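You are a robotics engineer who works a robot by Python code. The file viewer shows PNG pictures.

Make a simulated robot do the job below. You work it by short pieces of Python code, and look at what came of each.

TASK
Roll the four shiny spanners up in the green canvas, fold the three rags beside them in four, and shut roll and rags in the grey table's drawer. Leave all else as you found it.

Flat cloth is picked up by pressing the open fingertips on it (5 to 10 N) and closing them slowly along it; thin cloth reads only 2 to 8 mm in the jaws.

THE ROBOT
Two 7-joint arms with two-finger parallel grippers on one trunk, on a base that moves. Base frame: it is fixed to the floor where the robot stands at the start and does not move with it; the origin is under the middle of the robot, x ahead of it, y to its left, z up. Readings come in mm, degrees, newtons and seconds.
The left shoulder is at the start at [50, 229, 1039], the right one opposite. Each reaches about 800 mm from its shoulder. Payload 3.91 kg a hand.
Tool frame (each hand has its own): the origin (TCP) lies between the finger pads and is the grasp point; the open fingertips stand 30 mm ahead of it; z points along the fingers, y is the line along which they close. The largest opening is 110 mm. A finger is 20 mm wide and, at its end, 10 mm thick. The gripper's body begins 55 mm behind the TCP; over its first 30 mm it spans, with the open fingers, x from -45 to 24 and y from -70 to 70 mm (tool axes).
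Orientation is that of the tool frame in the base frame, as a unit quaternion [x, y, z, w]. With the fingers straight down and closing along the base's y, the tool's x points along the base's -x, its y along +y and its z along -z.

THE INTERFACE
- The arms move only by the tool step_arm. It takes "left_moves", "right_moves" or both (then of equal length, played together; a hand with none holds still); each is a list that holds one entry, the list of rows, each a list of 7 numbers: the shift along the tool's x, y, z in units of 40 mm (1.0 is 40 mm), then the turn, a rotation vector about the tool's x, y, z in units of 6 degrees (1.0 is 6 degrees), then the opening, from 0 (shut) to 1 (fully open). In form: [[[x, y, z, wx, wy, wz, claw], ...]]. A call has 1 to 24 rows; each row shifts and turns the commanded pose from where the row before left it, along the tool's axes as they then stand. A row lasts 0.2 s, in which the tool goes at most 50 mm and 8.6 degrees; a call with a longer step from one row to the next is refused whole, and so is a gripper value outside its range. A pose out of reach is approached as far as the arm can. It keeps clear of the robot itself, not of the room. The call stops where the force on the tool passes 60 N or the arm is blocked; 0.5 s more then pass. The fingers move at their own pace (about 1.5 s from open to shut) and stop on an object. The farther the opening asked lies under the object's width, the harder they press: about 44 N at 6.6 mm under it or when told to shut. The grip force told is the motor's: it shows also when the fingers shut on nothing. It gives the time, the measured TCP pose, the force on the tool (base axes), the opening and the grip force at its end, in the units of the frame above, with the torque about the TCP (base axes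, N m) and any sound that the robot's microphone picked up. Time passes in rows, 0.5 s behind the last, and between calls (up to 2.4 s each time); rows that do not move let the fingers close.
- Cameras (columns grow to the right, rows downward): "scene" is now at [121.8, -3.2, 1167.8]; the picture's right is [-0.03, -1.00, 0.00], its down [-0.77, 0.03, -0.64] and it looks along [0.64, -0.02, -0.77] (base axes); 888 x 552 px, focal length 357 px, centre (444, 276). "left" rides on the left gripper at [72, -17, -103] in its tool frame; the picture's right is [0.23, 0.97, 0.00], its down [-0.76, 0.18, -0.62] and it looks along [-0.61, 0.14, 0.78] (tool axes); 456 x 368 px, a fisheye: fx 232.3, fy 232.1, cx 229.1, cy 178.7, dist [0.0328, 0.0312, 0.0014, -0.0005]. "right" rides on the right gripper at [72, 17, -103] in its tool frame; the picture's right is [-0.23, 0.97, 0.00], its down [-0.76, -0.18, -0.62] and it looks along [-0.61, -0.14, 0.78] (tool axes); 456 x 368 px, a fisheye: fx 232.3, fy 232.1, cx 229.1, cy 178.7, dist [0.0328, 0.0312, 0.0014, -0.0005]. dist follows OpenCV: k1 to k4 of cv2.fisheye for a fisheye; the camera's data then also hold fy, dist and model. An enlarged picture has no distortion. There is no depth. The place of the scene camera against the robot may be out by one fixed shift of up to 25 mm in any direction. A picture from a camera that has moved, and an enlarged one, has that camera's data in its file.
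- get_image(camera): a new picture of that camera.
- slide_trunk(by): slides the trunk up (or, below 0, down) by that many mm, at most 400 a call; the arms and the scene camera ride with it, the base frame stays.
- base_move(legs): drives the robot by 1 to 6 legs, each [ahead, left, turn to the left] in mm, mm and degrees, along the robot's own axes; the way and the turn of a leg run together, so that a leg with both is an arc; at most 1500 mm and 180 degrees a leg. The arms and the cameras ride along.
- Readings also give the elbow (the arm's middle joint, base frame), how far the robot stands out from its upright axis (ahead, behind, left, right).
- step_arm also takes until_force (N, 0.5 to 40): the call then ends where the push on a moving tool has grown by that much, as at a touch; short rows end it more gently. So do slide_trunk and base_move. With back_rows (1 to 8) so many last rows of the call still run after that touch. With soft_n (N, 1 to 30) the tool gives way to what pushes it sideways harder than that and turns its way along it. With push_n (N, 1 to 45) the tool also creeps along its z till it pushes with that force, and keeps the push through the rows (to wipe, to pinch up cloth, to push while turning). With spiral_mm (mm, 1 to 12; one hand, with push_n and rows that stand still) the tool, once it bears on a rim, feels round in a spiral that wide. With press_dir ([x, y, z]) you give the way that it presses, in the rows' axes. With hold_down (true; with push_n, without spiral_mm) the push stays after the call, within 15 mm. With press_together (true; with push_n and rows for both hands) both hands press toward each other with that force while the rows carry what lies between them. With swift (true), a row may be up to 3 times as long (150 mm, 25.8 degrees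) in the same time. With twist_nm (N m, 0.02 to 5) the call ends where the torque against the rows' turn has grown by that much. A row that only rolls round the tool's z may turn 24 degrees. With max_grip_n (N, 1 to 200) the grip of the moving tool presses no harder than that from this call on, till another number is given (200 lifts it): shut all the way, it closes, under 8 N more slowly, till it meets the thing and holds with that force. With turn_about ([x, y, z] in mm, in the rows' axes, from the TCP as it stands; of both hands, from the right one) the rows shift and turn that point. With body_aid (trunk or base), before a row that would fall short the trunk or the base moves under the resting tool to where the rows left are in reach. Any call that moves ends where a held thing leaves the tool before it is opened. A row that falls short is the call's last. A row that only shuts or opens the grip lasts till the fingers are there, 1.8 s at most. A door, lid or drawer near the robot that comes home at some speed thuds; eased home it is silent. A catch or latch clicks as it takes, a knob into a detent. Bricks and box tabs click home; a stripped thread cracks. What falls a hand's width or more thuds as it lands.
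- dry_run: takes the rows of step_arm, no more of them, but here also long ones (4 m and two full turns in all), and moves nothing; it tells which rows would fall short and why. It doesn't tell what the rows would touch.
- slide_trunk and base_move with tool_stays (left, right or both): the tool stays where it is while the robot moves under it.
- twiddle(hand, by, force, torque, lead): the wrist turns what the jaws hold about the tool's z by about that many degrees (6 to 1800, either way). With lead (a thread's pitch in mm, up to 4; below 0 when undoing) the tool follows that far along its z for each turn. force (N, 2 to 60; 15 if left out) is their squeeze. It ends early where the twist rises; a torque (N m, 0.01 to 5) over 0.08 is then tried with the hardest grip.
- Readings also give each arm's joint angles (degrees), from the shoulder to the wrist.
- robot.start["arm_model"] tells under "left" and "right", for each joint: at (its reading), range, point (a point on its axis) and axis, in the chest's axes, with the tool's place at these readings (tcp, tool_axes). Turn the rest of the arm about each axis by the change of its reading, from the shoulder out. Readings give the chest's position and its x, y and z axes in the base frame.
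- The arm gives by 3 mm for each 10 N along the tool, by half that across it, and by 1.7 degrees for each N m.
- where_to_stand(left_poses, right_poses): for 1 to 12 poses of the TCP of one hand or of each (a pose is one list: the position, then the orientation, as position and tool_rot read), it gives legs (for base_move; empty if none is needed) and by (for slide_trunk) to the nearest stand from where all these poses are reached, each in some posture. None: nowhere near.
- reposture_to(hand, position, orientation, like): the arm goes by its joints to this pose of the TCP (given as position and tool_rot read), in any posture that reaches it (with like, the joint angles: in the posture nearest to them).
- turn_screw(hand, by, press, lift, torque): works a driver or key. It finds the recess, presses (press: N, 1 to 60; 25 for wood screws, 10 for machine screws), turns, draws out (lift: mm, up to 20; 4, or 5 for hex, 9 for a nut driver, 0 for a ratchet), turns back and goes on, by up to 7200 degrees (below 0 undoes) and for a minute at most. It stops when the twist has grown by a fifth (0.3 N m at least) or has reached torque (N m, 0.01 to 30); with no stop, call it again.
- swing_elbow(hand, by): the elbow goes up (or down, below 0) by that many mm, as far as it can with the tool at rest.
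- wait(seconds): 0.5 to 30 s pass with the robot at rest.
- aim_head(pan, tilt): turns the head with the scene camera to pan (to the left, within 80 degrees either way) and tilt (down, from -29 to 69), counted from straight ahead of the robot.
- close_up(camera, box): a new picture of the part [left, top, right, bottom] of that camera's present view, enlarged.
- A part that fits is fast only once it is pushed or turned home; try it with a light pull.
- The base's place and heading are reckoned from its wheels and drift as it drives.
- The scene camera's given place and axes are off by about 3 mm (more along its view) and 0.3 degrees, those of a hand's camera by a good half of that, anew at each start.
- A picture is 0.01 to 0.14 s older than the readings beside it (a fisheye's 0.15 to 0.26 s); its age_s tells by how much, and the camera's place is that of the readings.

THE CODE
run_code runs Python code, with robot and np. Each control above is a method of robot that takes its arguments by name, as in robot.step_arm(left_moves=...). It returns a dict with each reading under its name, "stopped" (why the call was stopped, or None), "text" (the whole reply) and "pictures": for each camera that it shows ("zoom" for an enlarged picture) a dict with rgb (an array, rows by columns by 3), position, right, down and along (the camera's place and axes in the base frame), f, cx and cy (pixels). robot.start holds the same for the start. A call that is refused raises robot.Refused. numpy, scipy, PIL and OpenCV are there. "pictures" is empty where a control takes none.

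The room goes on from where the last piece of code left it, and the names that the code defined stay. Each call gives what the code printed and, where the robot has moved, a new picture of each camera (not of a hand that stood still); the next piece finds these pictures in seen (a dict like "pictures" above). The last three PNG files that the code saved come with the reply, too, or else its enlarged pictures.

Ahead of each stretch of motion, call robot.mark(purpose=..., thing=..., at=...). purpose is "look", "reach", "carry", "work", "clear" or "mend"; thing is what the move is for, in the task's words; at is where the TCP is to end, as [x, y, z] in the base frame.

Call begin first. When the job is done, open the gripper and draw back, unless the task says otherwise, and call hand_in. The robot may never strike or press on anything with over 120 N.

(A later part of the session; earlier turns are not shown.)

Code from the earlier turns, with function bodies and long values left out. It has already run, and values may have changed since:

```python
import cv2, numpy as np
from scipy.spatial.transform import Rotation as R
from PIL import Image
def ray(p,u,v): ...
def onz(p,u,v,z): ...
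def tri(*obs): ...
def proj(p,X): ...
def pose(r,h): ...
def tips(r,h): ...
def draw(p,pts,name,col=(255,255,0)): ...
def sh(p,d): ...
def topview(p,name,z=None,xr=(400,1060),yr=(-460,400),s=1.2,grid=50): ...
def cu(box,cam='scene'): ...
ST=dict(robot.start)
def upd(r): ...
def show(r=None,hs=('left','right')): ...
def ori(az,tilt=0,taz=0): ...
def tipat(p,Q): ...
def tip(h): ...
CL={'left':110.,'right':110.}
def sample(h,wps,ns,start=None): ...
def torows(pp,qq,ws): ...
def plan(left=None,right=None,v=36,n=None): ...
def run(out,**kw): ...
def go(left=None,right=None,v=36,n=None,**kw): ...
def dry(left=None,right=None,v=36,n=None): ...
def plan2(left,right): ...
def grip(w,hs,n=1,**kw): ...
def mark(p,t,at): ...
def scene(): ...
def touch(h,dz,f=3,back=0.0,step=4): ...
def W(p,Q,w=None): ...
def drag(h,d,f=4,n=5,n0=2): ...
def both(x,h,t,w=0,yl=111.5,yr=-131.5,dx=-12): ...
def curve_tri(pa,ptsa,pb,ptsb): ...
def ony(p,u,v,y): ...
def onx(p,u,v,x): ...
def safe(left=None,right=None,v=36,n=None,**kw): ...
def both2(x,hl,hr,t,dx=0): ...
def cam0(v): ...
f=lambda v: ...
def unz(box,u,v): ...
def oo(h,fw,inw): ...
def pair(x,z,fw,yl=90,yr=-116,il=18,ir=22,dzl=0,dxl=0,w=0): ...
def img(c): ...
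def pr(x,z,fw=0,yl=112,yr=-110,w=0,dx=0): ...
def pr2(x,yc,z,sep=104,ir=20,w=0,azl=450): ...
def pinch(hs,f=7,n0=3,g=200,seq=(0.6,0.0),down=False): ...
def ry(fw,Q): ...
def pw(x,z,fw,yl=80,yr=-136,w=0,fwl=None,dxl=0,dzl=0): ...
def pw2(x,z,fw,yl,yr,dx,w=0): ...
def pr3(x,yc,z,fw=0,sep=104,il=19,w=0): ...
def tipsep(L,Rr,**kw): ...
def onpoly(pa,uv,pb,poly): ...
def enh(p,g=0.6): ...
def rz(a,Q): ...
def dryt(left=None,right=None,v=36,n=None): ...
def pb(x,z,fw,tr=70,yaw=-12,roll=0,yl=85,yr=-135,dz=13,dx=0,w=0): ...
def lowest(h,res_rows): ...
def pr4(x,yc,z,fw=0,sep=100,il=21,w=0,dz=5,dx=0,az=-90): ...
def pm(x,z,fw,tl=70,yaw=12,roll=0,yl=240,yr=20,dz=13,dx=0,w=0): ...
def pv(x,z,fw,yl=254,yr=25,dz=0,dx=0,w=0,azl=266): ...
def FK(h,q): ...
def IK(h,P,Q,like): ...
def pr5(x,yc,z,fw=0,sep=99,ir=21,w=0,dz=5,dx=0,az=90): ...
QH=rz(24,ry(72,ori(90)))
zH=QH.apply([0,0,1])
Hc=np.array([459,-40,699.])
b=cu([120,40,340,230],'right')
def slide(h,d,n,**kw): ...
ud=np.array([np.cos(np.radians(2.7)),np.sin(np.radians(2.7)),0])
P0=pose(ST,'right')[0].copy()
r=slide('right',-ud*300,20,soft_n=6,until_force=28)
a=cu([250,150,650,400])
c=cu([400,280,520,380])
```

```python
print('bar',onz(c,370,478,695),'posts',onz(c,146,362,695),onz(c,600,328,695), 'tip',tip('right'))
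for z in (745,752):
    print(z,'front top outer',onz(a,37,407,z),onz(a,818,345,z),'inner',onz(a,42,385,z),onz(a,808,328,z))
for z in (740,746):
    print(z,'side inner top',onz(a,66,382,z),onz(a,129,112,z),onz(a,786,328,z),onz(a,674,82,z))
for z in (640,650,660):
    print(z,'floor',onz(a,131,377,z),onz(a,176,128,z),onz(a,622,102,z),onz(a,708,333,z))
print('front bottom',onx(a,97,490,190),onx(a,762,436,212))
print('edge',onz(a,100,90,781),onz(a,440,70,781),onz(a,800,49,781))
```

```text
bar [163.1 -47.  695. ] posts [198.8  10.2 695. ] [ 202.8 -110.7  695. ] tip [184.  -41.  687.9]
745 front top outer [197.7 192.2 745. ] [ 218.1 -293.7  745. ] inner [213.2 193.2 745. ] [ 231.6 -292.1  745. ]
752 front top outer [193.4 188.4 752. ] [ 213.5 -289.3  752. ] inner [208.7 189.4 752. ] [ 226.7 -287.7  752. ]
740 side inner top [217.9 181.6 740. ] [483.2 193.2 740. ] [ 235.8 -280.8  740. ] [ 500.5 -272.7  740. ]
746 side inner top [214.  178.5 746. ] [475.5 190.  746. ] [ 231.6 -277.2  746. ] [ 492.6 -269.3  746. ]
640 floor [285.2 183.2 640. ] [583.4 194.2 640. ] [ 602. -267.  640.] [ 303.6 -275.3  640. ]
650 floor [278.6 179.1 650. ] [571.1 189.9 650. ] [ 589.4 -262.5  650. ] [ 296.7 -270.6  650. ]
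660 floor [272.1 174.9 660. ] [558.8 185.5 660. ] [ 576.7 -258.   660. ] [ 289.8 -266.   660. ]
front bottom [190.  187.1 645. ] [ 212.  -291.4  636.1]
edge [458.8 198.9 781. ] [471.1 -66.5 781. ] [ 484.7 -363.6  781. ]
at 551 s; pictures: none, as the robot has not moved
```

```python
a=cu([310,80,590,200]);topview([a],'t.png',z=790,xr=(450,850),yr=(-380,250),s=1.8)
Pr,Qr=pose(ST,'right');zr=Qr.apply([0,0,1])
Rr=[(Pr-zr*36+[0,-6,0],Qr,44),(Pr+[-32,-75,70],rz(8,Qr),60),W([200,-170,860],rz(30,ry(62,ori(90))),88)]
print(dryt(None,Rr,v=[18,30,30]))
```

```text
(11, 'right hand would fall short: row 7, 8, 9, 10, 11 (row 7: joint 4 at its end (1 is at the shoulder); short by 5.0 mm and 0.0 degrees; the last pose is in reach with the trunk moved by 100.0 mm; with body_aid the robot looks for a place from which the rows are in reach)')
at 551 s; pictures: scene, t.png
```

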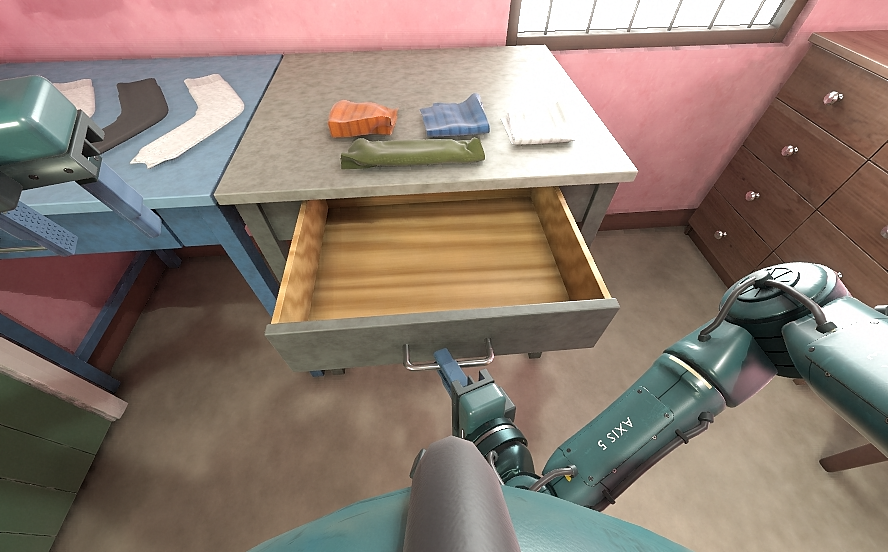

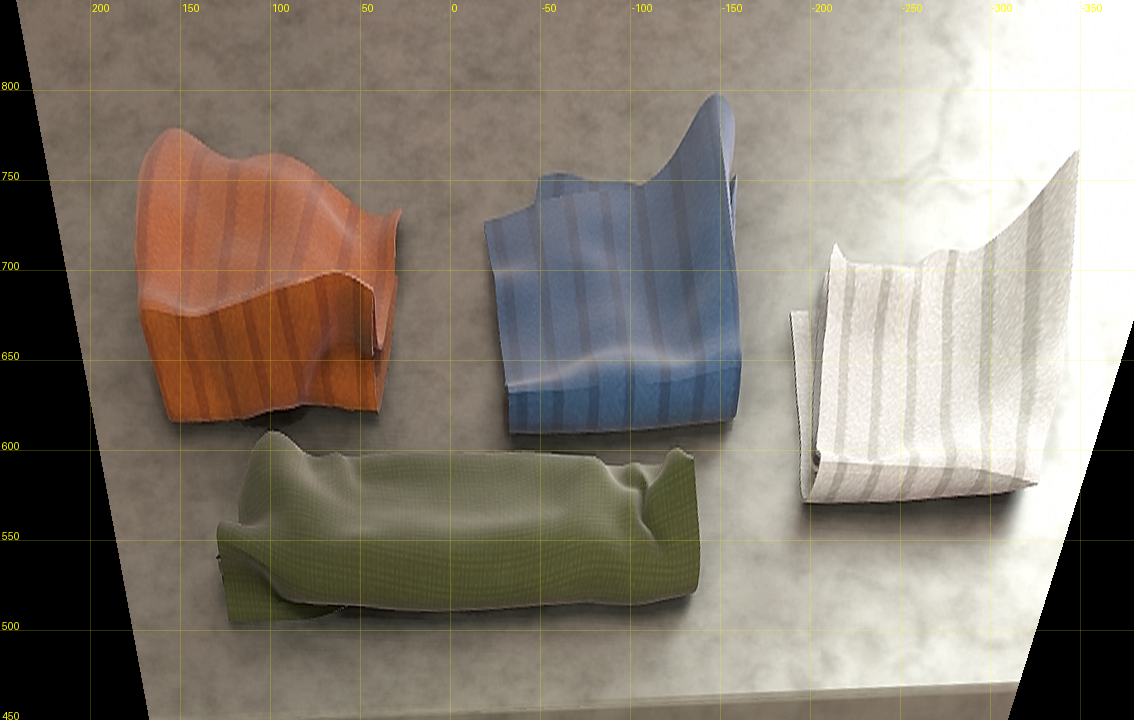

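```python
q0=np.array(ST['right_joint angles'])
def hand_pts(P,M,w=44):
    pts=[(x,y,z) for x in(-45,24) for y in(-70,70) for z in(-55,-90)]+[(x,s*(w/2+10),z) for x in(-10,10) for s in(-1,1) for z in(30,0)]+[(72,17,-103),(95,17,-90)]
    return P+np.array(pts,float)@M.T
def boxd(X,lo,hi): return np.linalg.norm(np.maximum(np.maximum(np.array(lo)-X,X-np.array(hi)),0),axis=-1)
Pe=Pr+[-30,-40,62];Qe=R.from_rotvec(np.radians(14)*Qr.apply([1,0,0]))*Qr
print(Qe.apply([0,0,1]))
qa,e=IK('right',Pe,Qe,q0);print(np.round(qa),e)
Pt,Qt,_=W([362,-160,890],ori(88))
qb,e=IK('right',Pt,Qt,[115,20,-110,85,-65,78,-30]);print(np.round(qb),e)
for s in np.linspace(0,1,13):
    P,M,pts=FK('right',qa+(qb-qa)*s);X=hand_pts(P,M)
    print(np.round(P+M[:,2]*30),np.round(M[:,2],2),'front',round(boxd(X,[196,-295,630],[470,195,753]).min()),'handle',round(boxd(X,[157,-116,689],[200,16,701]).min()),'elbow',np.round(pts[3]))
```

```text
[ 0.8  0.4 -0.5]
[  72.   30. -130.  141.  -19.  -90. -159.] 0.006093054388985974
[ 112.   20. -113.   72.  -66.   83.  -43.] 0.004775547827010575
[151. -82. 743.] [ 0.8  0.4 -0.5] front 31 handle 22 elbow [ 115. -409.  941.]
[175. -36. 752.] [ 0.8  0.5 -0.4] front 25 handle 20 elbow [ 122. -405.  955.]
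[194.   2. 763.] [ 0.7  0.7 -0.3] front 13 handle 31 elbow [ 129. -401.  970.]
[207.  33. 773.] [ 0.6  0.8 -0.3] front 0 handle 20 elbow [ 134. -397.  986.]
[218.  53. 779.] [ 0.4  0.8 -0.3] front 0 handle 26 elbow [ 139. -392. 1002.]
[230.  63. 782.] [ 0.3  0.9 -0.4] front 0 handle 36 elbow [ 142. -388. 1019.]
[244.  60. 782.] [ 0.2  0.9 -0.5] front 0 handle 49 elbow [ 145. -384. 1035.]
[262.  46. 783.] [ 0.1  0.8 -0.6] front 6 handle 71 elbow [ 146. -379. 1052.]
[284.  21. 786.] [ 0.1  0.7 -0.7] front 14 handle 91 elbow [ 146. -375. 1069.]
[308. -15. 797.] [ 0.   0.6 -0.8] front 30 handle 118 elbow [ 145. -371. 1086.]
[332. -59. 817.] [ 0.   0.4 -0.9] front 56 handle 151 elbow [ 144. -366. 1104.]
[ 351. -108.  848.] [ 0.   0.2 -1. ] front 92 handle 188 elbow [ 141. -362. 1121.]
[ 362. -160.  890.] [ 0.  0. -1.] front 137 handle 232 elbow [ 137. -357. 1137.]
at 551 s; pictures: none, as the robot has not moved
```

```python
Rr=[(Pr-zr*34+[0,-4,2],Qr,44),W([160,-85,775],rz(22,ry(52,ori(78))),70),W([255,-135,855],rz(10,ry(26,ori(5))),88),W([360,-163,885],ori(-92),88)]
Pl,Ql=pose(ST,'left')
L=[(Pl+[6,-6,0],rz(-6,Ql),70),W([230,215,925],ry(10,ori(-10)),80),W([295,140,905],ry(5,ori(-50)),88),W([357,80,885],ori(-92),88)]
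print(dryt(L,Rr,v=[18,30,32,32]))
out=plan(None,Rr,[18,30,32,32]);P,Q=pose(ST,'right');q=q0.copy()
for r_ in out['right']:
    P=P+Q.apply(np.array(r_[:3])*40);Q=Q*R.from_rotvec(np.radians(np.array(r_[3:6])*6));X=hand_pts(P,Q.as_matrix(),r_[6]*110);q,e=IK('right',P,Q,q)
    print(np.round(P+Q.apply([0,0,30])),'front',round(boxd(X,[196,-295,630],[470,195,753]).min()),'handle',round(boxd(X,[157,-116,689],[200,16,701]).min()),np.round(q).astype(int).tolist())
```

```text
(31, 'right hand would fall short: row 12, 13, 14, 15 (row 12: joint 4 at its end (1 is at the shoulder); short by 14.0 mm and 3.0 degrees; another posture of the arm reaches the last pose; with body_aid the robot looks for a place from which the rows are in reach)')
[174. -45. 690.] front 10 handle 19 [61, 21, -133, 120, -38, -92, -151]
[160. -51. 693.] front 24 handle 23 [60, 22, -134, 122, -40, -94, -152]
[154. -58. 698.] front 30 handle 24 [60, 23, -135, 124, -41, -95, -153]
[154. -65. 710.] front 22 handle 27 [63, 25, -132, 130, -33, -93, -154]
[155. -72. 733.] front 25 handle 19 [67, 28, -128, 137, -23, -92, -156]
[158. -79. 758.] front 42 handle 28 [72, 31, -122, 143, -10, -91, -158]
[160. -85. 775.] front 55 handle 44 [74, 33, -113, 144, 4, -88, -161]
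[165. -91. 787.] front 66 handle 51 [70, 34, -105, 144, 9, -92, -160]
[171. -97. 797.] front 63 handle 61 [65, 35, -95, 144, 15, -95, -160]
[ 179. -103.  807.] front 59 handle 70 [62, 35, -87, 144, 19, -98, -158]
[ 188. -108.  815.] front 56 handle 80 [61, 36, -81, 144, 24, -100, -154]
[ 197. -113.  823.] front 55 handle 91 [60, 35, -76, 143, 29, -102, -150]
[ 207. -118.  830.] front 57 handle 102 [60, 35, -71, 140, 34, -104, -146]
[ 217. -122.  837.] front 62 handle 112 [60, 34, -67, 137, 39, -105, -142]
[ 227. -126.  842.] front 70 handle 122 [60, 33, -63, 134, 42, -106, -137]
[ 237. -129.  847.] front 79 handle 131 [60, 32, -59, 131, 46, -107, -133]
[ 246. -132.  851.] front 88 handle 141 [60, 31, -56, 128, 49, -108, -129]
[ 255. -135.  855.] front 96 handle 151 [59, 30, -53, 124, 51, -109, -125]
[ 264. -139.  859.] front 101 handle 161 [60, 28, -52, 121, 51, -112, -119]
[ 274. -142.  862.] front 104 handle 172 [60, 26, -51, 118, 51, -115, -113]
[ 284. -146.  865.] front 106 handle 183 [63, 26, -52, 114, 52, -115, -106]
[ 294. -149.  868.] front 108 handle 192 [66, 25, -53, 110, 54, -115, -99]
[ 304. -152.  871.] front 110 handle 195 [68, 25, -54, 105, 56, -115, -92]
[ 314. -154.  873.] front 113 handle 197 [70, 24, -55, 101, 58, -115, -86]
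[ 324. -157.  876.] front 115 handle 200 [72, 23, -56, 96, 60, -115, -80]
[ 332. -159.  878.] front 118 handle 202 [74, 22, -56, 92, 61, -115, -74]
[ 340. -161.  880.] front 121 handle 205 [75, 21, -57, 87, 63, -115, -68]
[ 347. -162.  881.] front 124 handle 207 [76, 20, -57, 83, 64, -115, -62]
[ 353. -163.  883.] front 126 handle 210 [77, 19, -56, 79, 66, -115, -56]
[ 357. -163.  884.] front 129 handle 213 [78, 18, -56, 75, 67, -115, -49]
[ 360. -163.  885.] front 132 handle 215 [78, 18, -55, 73, 68, -115, -43]
at 551 s; pictures: scene
```

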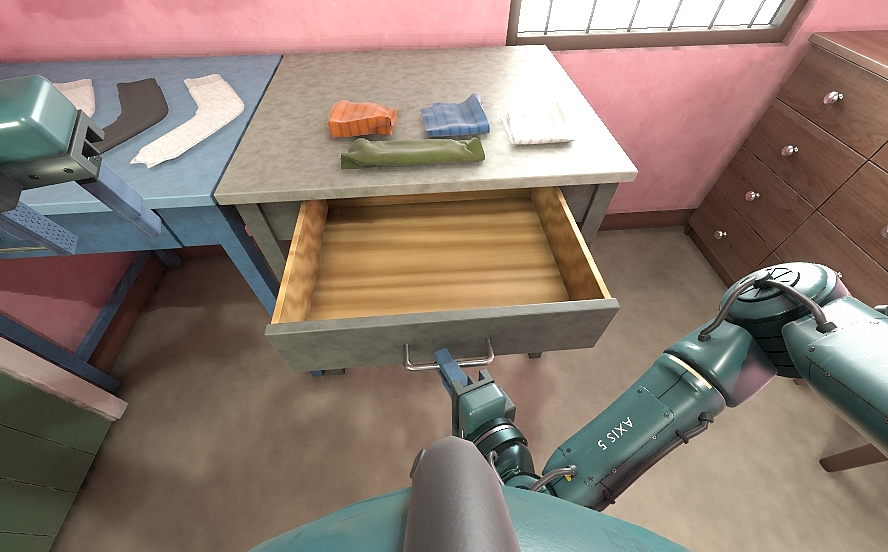

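```python
def check(Rr,v,h='right'):
    out=plan(**{h:Rr},v=v);P,Q=pose(ST,h);m=[]
    for r_ in out[h]:
        P=P+Q.apply(np.array(r_[:3])*40);Q=Q*R.from_rotvec(np.radians(np.array(r_[3:6])*6));X=hand_pts(P,Q.as_matrix(),r_[6]*110)
        m.append((round(boxd(X,[196,-295,630],[470,195,753]).min()),round(boxd(X,[157,-116,689],[200,16,701]).min())))
    print(m)
Rr=[(Pr-zr*34+[0,-4,2],Qr,44),W([166,-70,762],rz(16,ry(40,ori(80))),50),W([262,-120,838],rz(6,ry(18,ori(15))),88),W([360,-163,880],ori(-92),88)]
check(Rr,[18,30,32,32]);print(dryt(L,Rr,v=[18,30,32,32]))
```

```text
[(10, 19), (24, 23), (30, 24), (25, 22), (20, 15), (16, 17), (22, 28), (30, 41), (50, 47), (57, 54), (49, 62), (43, 72), (42, 83), (44, 93), (51, 103), (61, 113), (70, 123), (78, 134), (84, 144), (89, 156), (94, 168), (99, 181), (102, 188), (105, 191), (108, 194), (111, 197), (114, 199), (117, 202), (120, 204), (122, 206), (125, 209), (127, 211)]
(32, 'every row is in reach')
at 551 s; pictures: scene
```

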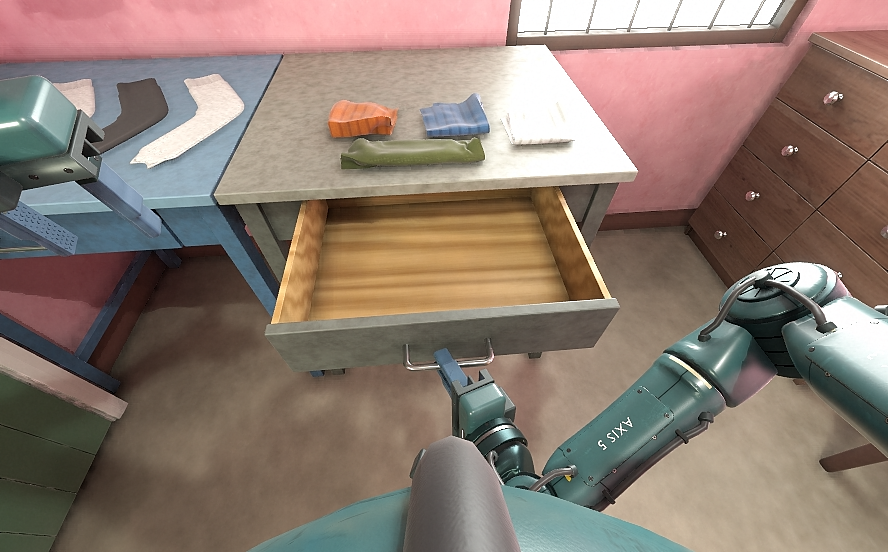

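```python
mark('clear','drawer',(360,-163,910))
grip(44,['right'])
Pr,Qr=pose(ST,'right');zr=Qr.apply([0,0,1])
Rr=[(Pr-zr*39+[0,-4,0],Qr,44),W([162,-70,762],rz(16,ry(40,ori(80))),50),W([262,-120,838],rz(6,ry(18,ori(15))),88),W([360,-163,880],ori(-92),88)]
L[-1]=W([357,80,880],ori(-92),88)
r=safe(L,Rr,v=[18,30,32,32])
print(ST['left_elbow'],ST['right_elbow'],ST['stands out'])
```

```text
t 553.4 stopped None
  right [155.6 -52.  693. ] z [0.89, 0.37, -0.26] x [-0.36, 0.93, 0.07] F [-2.   0.  -0.7] w 43.7 g 0.0 q [61, 20, -131, 118, -36, -90, -151]
  > right joints allow a turn about the tool's z of: [300.0, -30.0]
NOT RUN 32 right hand would fall short: row 5, 6 (row 5: the arm would meet the robot's body; short by 3.0 mm and 0.0 degrees; another posture of the arm reaches the last pose; with body_aid the robot looks for a place from which the rows are in reach)
[-40.0, 486.0, 1097.0] [108.9, -359.8, 880.0] [440.0, 300.0, 590.0, 390.0]
at 553 s; pictures: scene, right
```

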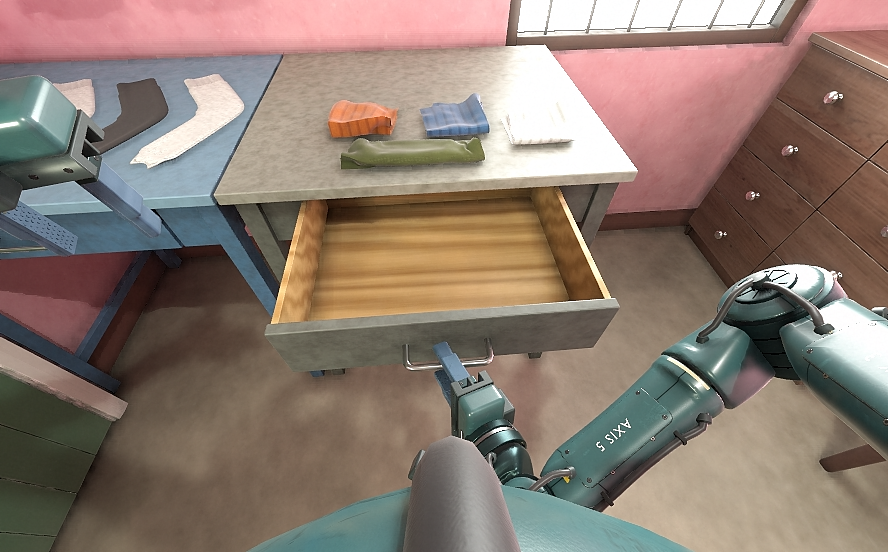

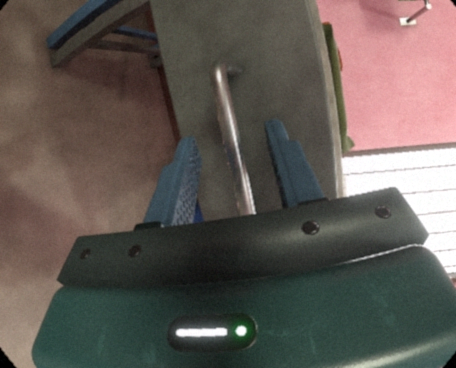

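```python
Rr=[(Pr-zr*35+[0,-14,0],Qr,44),W([164,-92,760],rz(16,ry(38,ori(80))),50),W([262,-125,838],rz(6,ry(18,ori(15))),88),W([360,-163,880],ori(-92),88)]
check(Rr,[18,30,32,32])
r=safe(L,Rr,v=[18,30,32,32])
print(ST['left_elbow'],ST['right_elbow'],ST['stands out'])
```

```text
[(12, 16), (26, 19), (33, 23), (27, 27), (22, 19), (16, 19), (20, 28), (27, 42), (47, 48), (54, 54), (51, 62), (44, 72), (43, 83), (45, 93), (51, 103), (61, 113), (70, 123), (78, 134), (84, 144), (89, 156), (95, 168), (99, 181), (102, 189), (105, 192), (108, 195), (111, 197), (114, 200), (117, 202), (120, 204), (122, 207), (125, 209), (127, 211)]
t 561.5 stopped None
  left [357.4  79.8 910.6] z [-0.0, -0.0, -1.0] x [-0.04, -1.0, 0.0] F [-0.1 -0.9  0.3] w 88.3 g 0.0 q [105, 24, -103, 75, -75, 88, -42]
  right [ 356.7 -165.3  907.2] z [-0.0, 0.0, -1.0] x [-0.03, -1.0, 0.0] F [-0.2  0.   0. ] w 87.7 g 0.1 q [87, 23, -73, 74, 83, -104, -39]
  > left joints allow a turn about the tool's z of: [130.0, -230.0]
  > right joints allow a turn about the tool's z of: [210.0, -130.0]
[151.1, 299.1, 1107.9] [149.8, -371.1, 1024.9] [600.0, 300.0, 400.0, 400.0]
at 562 s; pictures: scene, right, left
```

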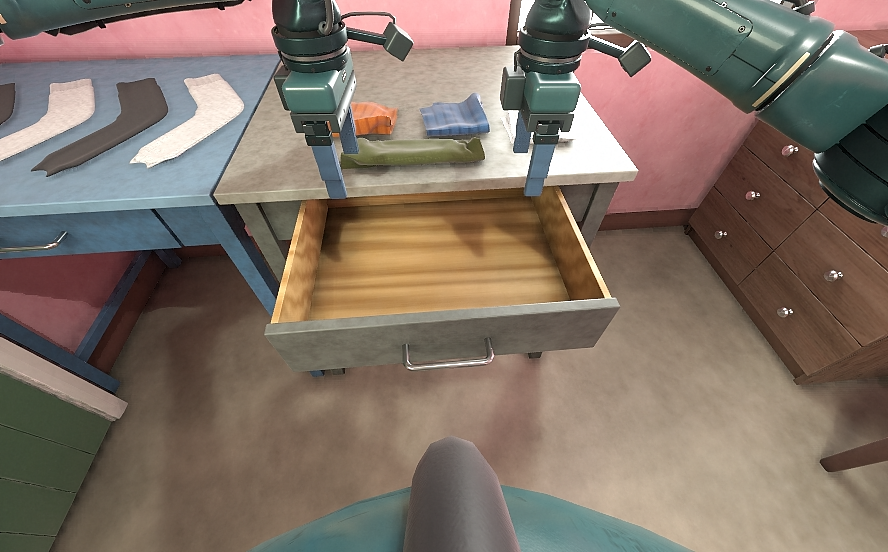

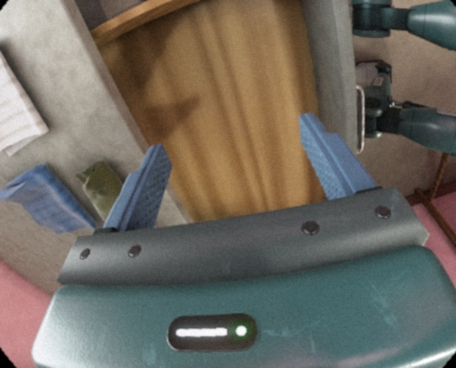

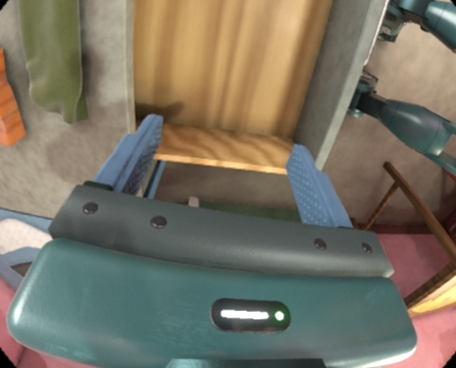

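```python
pL=img('left');pR=img('right')
b=cu([330,0,456,190],'left');enh(b,0.6).resize((684,684),Image.BICUBIC).save('b.png')
c=cu([330,0,456,190],'right');enh(c,0.6).resize((684,684),Image.BICUBIC).save('c.png')
print(pL['position'],pR['position'])
```

```text
[ 371.2    7.  1013.9] [ 337.9 -237.6 1010.5]
at 562 s; pictures: b.png, c.png
```

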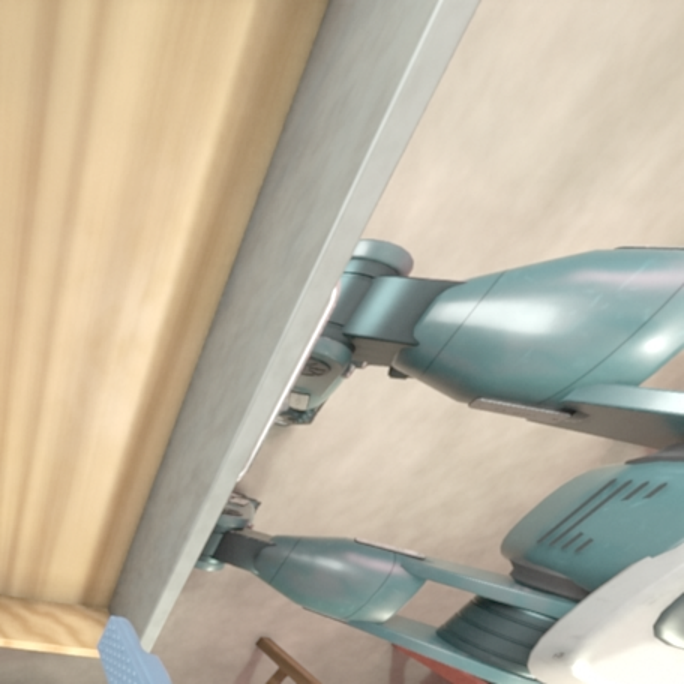

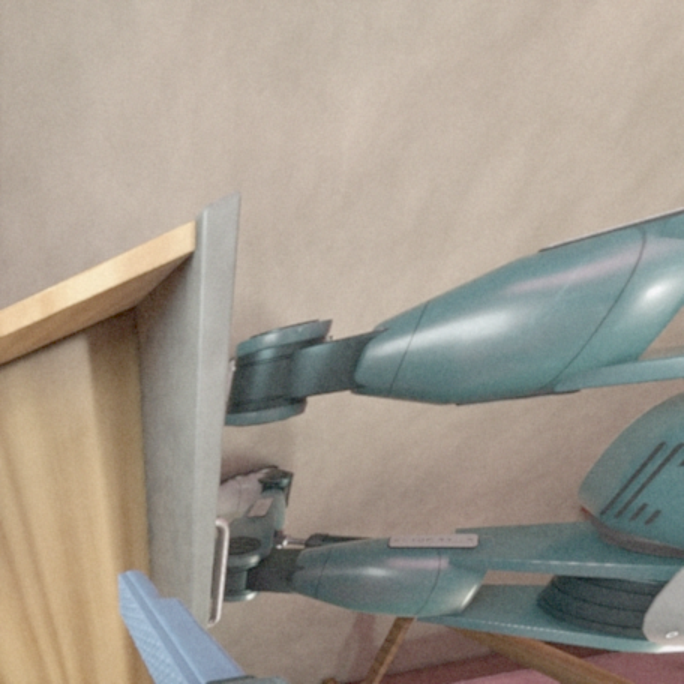

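```python
def t2(ub,uc):
    X,e=tri((b,ub[0]/1.5,ub[1]/1.5),(c,uc[0]/1.5,uc[1]/1.5));return np.round(X-np.array([-190,-32,0])),e
print('plate R lo',t2((472,403),(457,404)),'hi',t2((568,417),(578,392)))
print('plate L lo',t2((356,541),(390,541)),'hi',t2((425,556),(478,541)))
print('thigh end',t2((412,330),(358,368)),'pelvis',t2((502,548),(580,495)),'vent',t2((665,485),(680,462)),'vent2',t2((545,540),(607,512)))
s0=scene()
for z in (640,645,650,655):
    print(z,'floor/left wall',np.round(onz(pL,230,131,z)),np.round(onz(s0,318,262,z)),'floor/right wall',np.round(onz(pR,150,30,z)),np.round(onz(s0,556,255,z)),'floor/front',np.round(onz(c,140/1.5,400/1.5,z)),np.round(onz(b,200/1.5,345/1.5,z)))
```

```text
plate R lo (array([ 19., -80., 523.]), [4.6, 4.6]) hi (array([-28., -76., 587.]), [5.1, 5.1])
plate L lo (array([ 19.,  87., 522.]), [2.9, 2.9]) hi (array([-29.,  80., 583.]), [4.4, 4.4])
thigh end (array([  93., -139.,  455.]), [5.0, 5.0]) pelvis (array([-127.,   50.,  578.]), [2.5, 2.5]) vent (array([-21., -26., 693.]), [0.9, 0.9]) vent2 (array([-49.,  32., 654.]), [4.2, 4.2])
640 floor/left wall [334. 191. 640.] [420. 189. 640.] floor/right wall [ 454. -259.  640.] [ 414. -279.  640.] floor/front [ 228. -220.  640.] [231. -70. 640.]
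645 floor/left wall [334. 189. 645.] [415. 187. 645.] floor/right wall [ 452. -259.  645.] [ 410. -277.  645.] floor/front [ 230. -220.  645.] [233. -69. 645.]
650 floor/left wall [335. 186. 650.] [411. 185. 650.] floor/right wall [ 451. -258.  650.] [ 405. -274.  650.] floor/front [ 231. -221.  650.] [235. -68. 650.]
655 floor/left wall [335. 184. 655.] [406. 183. 655.] floor/right wall [ 449. -258.  655.] [ 401. -272.  655.] floor/front [ 233. -221.  655.] [236. -66. 655.]
at 562 s; pictures: none, as the robot has not moved
```

```python
mark('reach','spanner roll',(548,112,910))
r=upd(robot.base_move(legs=[[190,36,0]]));show(r);print(r['robot x, y, heading'],r['chest position'])
s0=scene();pL=img('left');pR=img('right')
topview([s0],'t.png',z=795,xr=(440,700),yr=(-220,200),s=2.4,grid=25)
topview([pL],'a.png',z=795,xr=(470,650),yr=(-20,200),s=3,grid=25)
topview([pR],'b.png',z=795,xr=(470,650),yr=(-220,0),s=3,grid=25)
```

```text
t 563.3 stopped None
  left [544.2 111.4 910.2] z [-0.0, -0.0, -1.0] x [-0.04, -1.0, 0.0] F [-0.4 -1.1  0.4] w 88.3 g 0.0 q [105, 24, -103, 75, -75, 88, -42]
  right [ 542.8 -134.   906.8] z [-0.0, 0.0, -1.0] x [-0.03, -1.0, 0.0] F [-0.2 -0.1  0. ] w 87.7 g 0.1 q [87, 23, -73, 74, 83, -104, -40]
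[-1.1, 0.0, -0.9] [-0.7, 0.3, 1034.8]
at 563 s; pictures: scene, right, left, t.png, a.png, b.png
```

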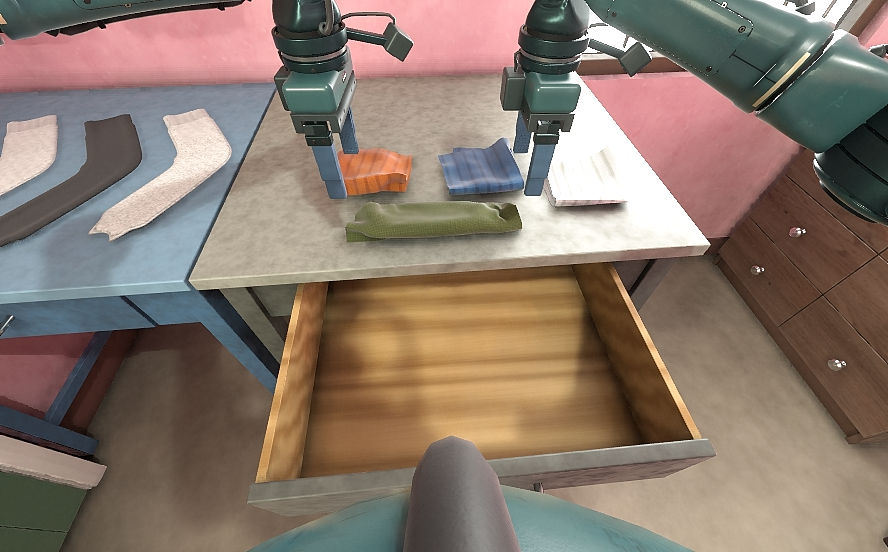

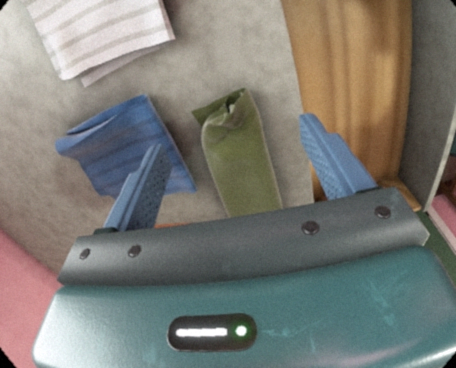

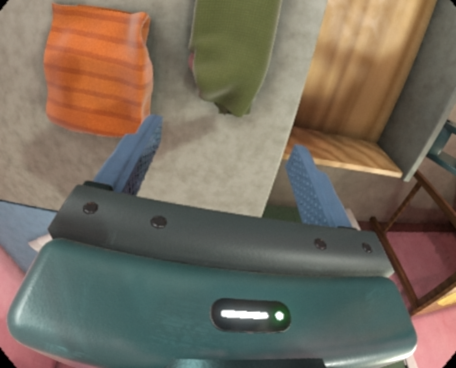

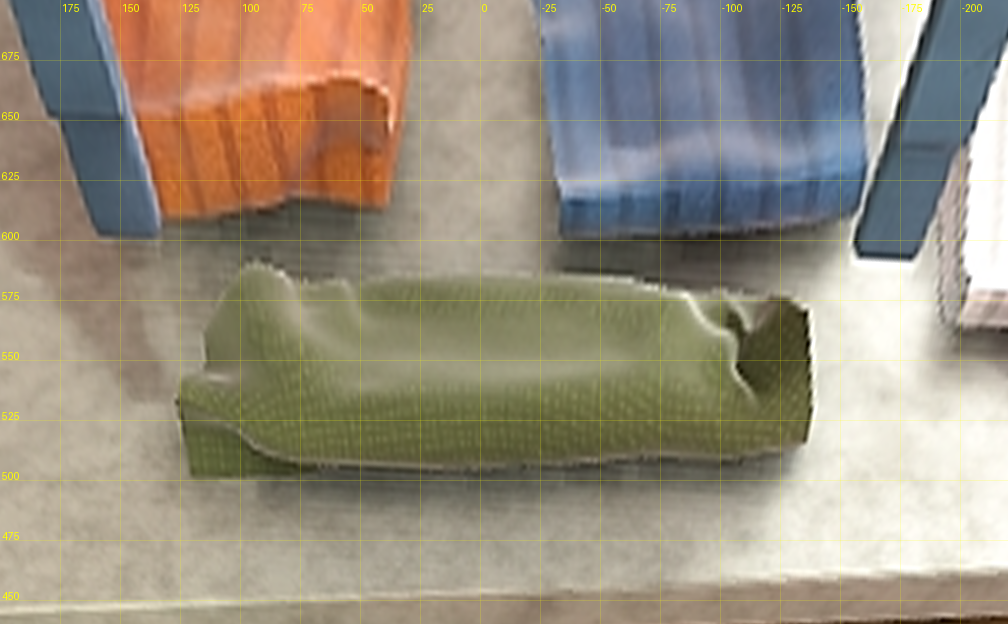

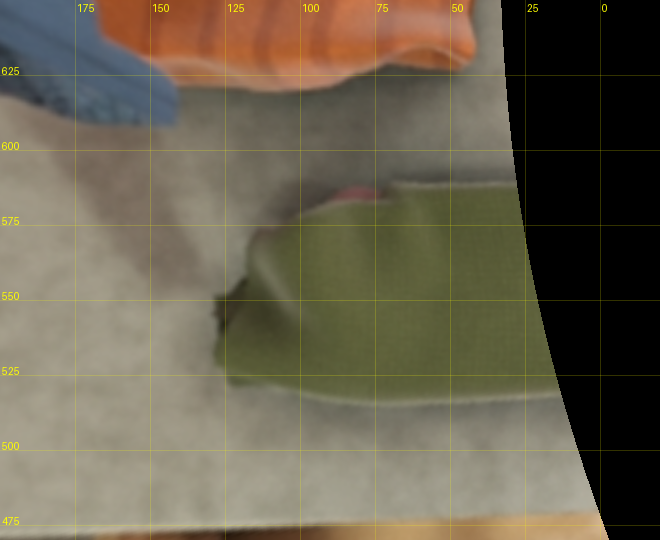

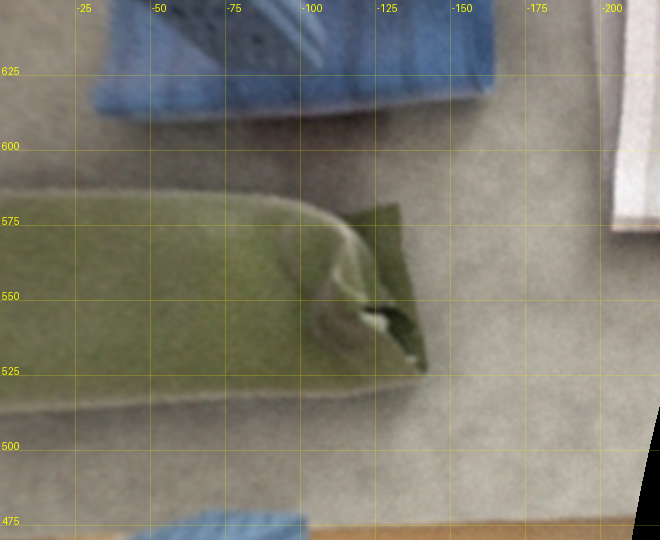

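```python
a=cu([335,180,535,260]);enh(a,0.75).save('a.png')
b=cu([175,20,285,130],'left');enh(b,0.7).resize((684,684),Image.BICUBIC).save('b.png')
c=cu([180,75,290,185],'right');enh(c,0.8).resize((684,684),Image.BICUBIC).save('c.png')
```

```text
at 563 s; pictures: a.png, b.png, c.png
```

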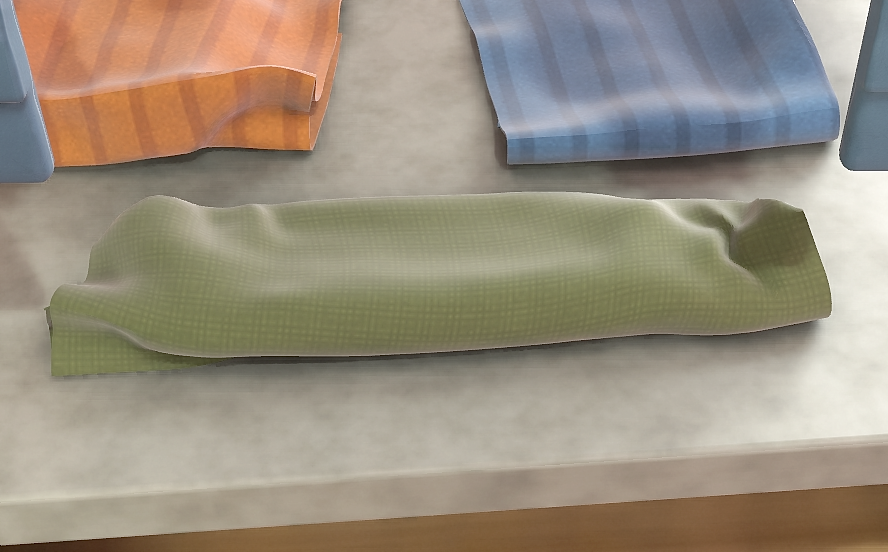

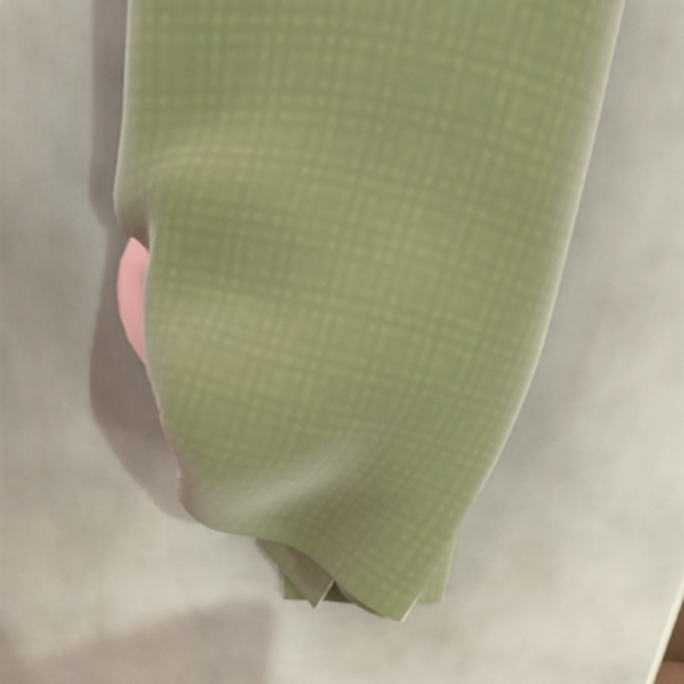

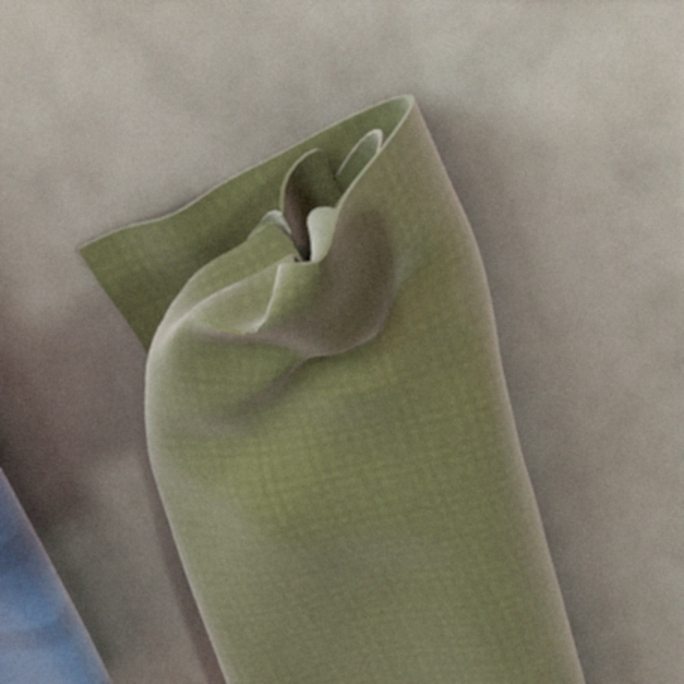

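```python
L=[W([553,112,830],ori(-91),88),W([554,112,789],ori(-90),88)]
Rr=[W([550,-126,830],ori(-90),88),W([551,-125,789],ori(-89),88)]
mark('reach','spanner roll',(554,112,812))
r=safe(L,Rr,v=[26,16])
a=cu([310,150,570,290]);enh(a,0.75).save('a.png')
```

```text
t 564.8 stopped None
  left [554.1 112.1 819. ] z [-0.0, 0.0, -1.0] x [-0.0, -1.0, -0.0] F [-0.7 -1.   0.4] w 88.3 g 0.1 q [96, 22, -106, 73, -80, 79, -40]
  right [ 551.2 -124.8  818.9] z [0.0, -0.0, -1.0] x [0.01, -1.0, 0.0] F [-0.2 -0.2  0.1] w 87.7 g 0.0 q [79, 22, -76, 72, 77, -96, -44]
  > left joints allow a turn about the tool's z of: [130.0, -220.0]
  > right joints allow a turn about the tool's z of: [220.0, -130.0]
at 565 s; pictures: scene, right, left, a.png
```

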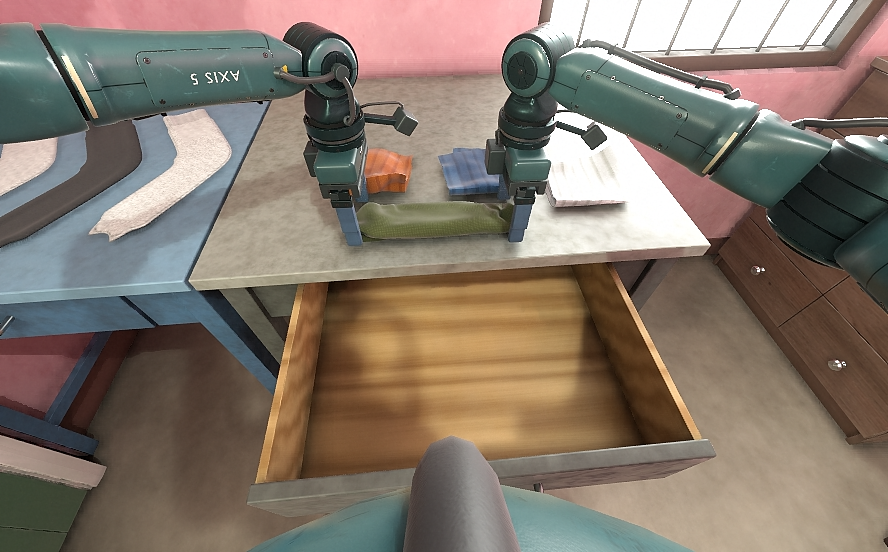

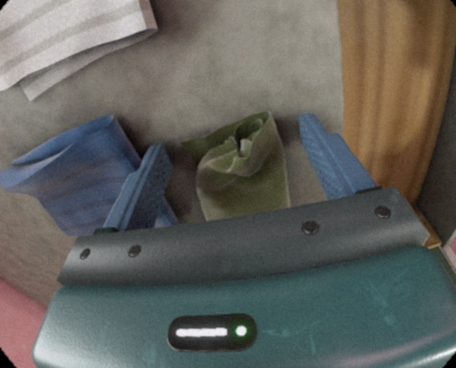

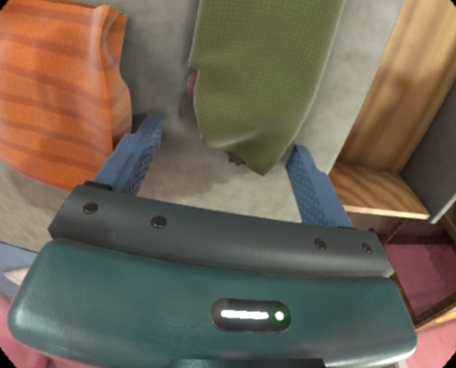

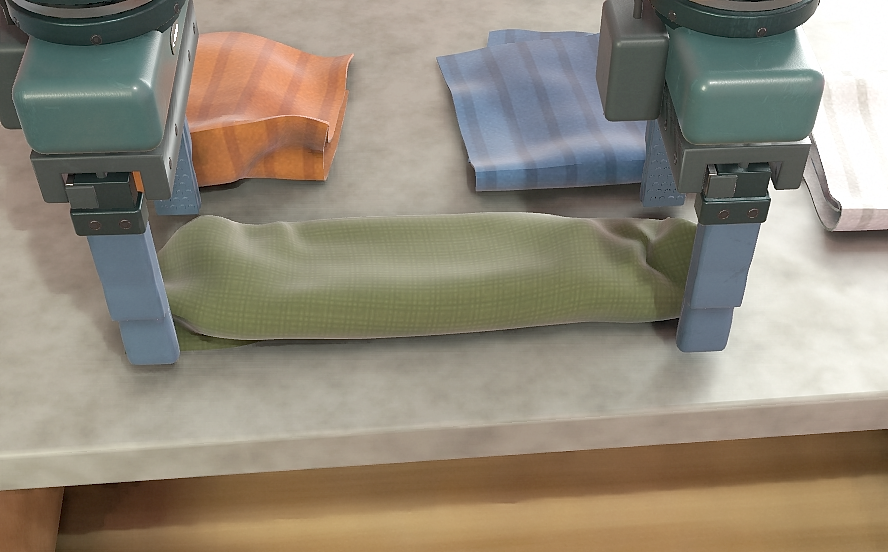

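```python
mark('work','spanner roll',(554,112,812))
r=pinch(['left','right'],f=3,n0=4)
a=cu([310,150,570,290]);enh(a,0.75).save('a.png')
```

```text
t 568.0 stopped None
  left [554.7 114.2 812.1] z [-0.0, 0.0, -1.0] x [0.01, -1.0, -0.0] F [-0.2  3.3  2.3] w 4.3 g 44.0 q [96, 22, -106, 72, -81, 79, -40]
  right [ 551.  -126.4  813.1] z [-0.0, -0.0, -1.0] x [0.02, -1.0, 0.0] F [ 0.2 -4.4  3.4] w 7.8 g 42.6 q [78, 22, -76, 72, 77, -96, -44]
  > left joints allow a turn about the tool's z of: [130.0, -220.0]
  > right joints allow a turn about the tool's z of: [220.0, -130.0]
at 569 s; pictures: scene, right, left, a.png
```

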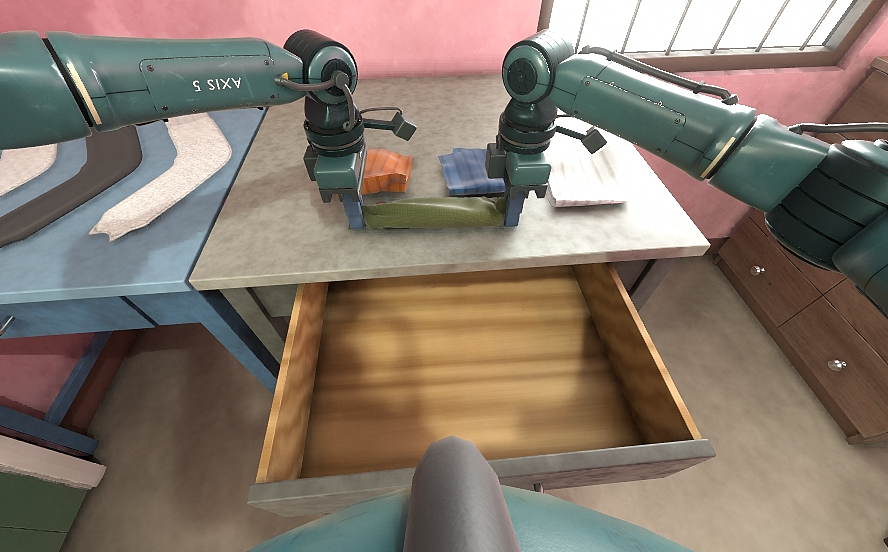

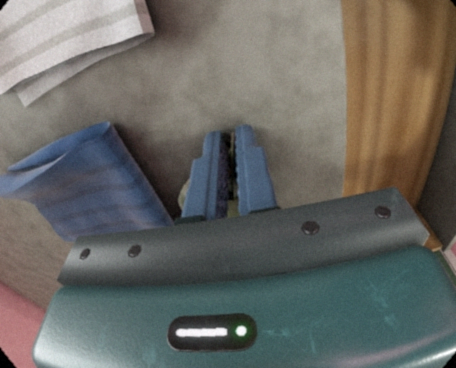

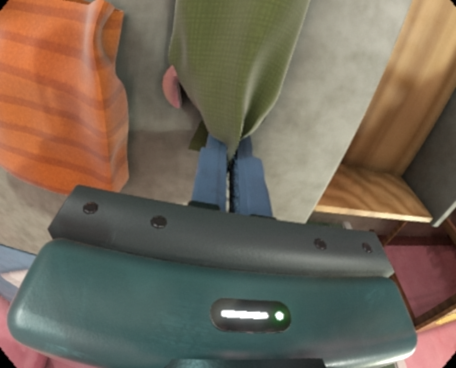

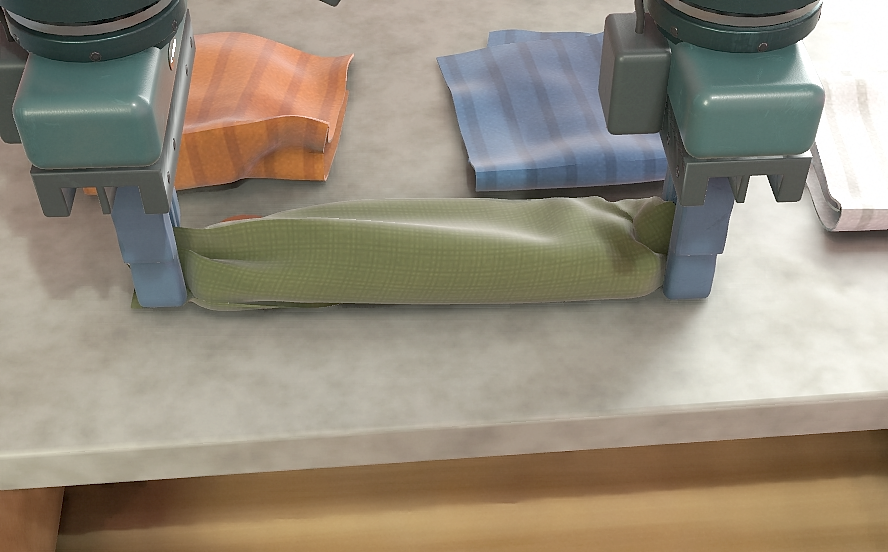

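```python
def rl(x,z,fw,w=0,yl=114,yr=-126.5,dx=-3,yaw=0):
    return W([x,yl,z],ry(fw,ori(-90+yaw)),w),W([x+dx,yr,z+1],ry(fw,ori(-89+yaw)),w)
wp=[rl(550,812,0),rl(470,826,0,yl=106,yr=-134.5,dx=3),rl(392,775,8,yl=96,yr=-144.5,dx=10,yaw=2)]
L=[w[0] for w in wp];Rr=[w[1] for w in wp]
mark('carry','spanner roll',(400,96,680))
r=safe(L,Rr,v=[12,20,20])
a=cu([280,190,620,400]);enh(a,0.75).save('a.png')
```

```text
t 573.2 stopped None
  left [387.6  95.3 802.6] z [0.14, -0.0, -0.99] x [0.03, -1.0, 0.01] F [-0.1 -0.7 -1.5] w 4.0 g 44.3 q [101, 34, -111, 120, -98, 72, 0]
  right [ 398.1 -143.   803.8] z [0.14, 0.0, -0.99] x [0.05, -1.0, 0.0] F [-0.5 -0.2 -1.5] w 2.8 g 43.9 q [71, 42, -77, 120, 70, -95, -19]
  > left joints allow a turn about the tool's z of: [170.0, -170.0]
  > right joints allow a turn about the tool's z of: [200.0, -150.0]
at 574 s; pictures: scene, right, left, a.png
```

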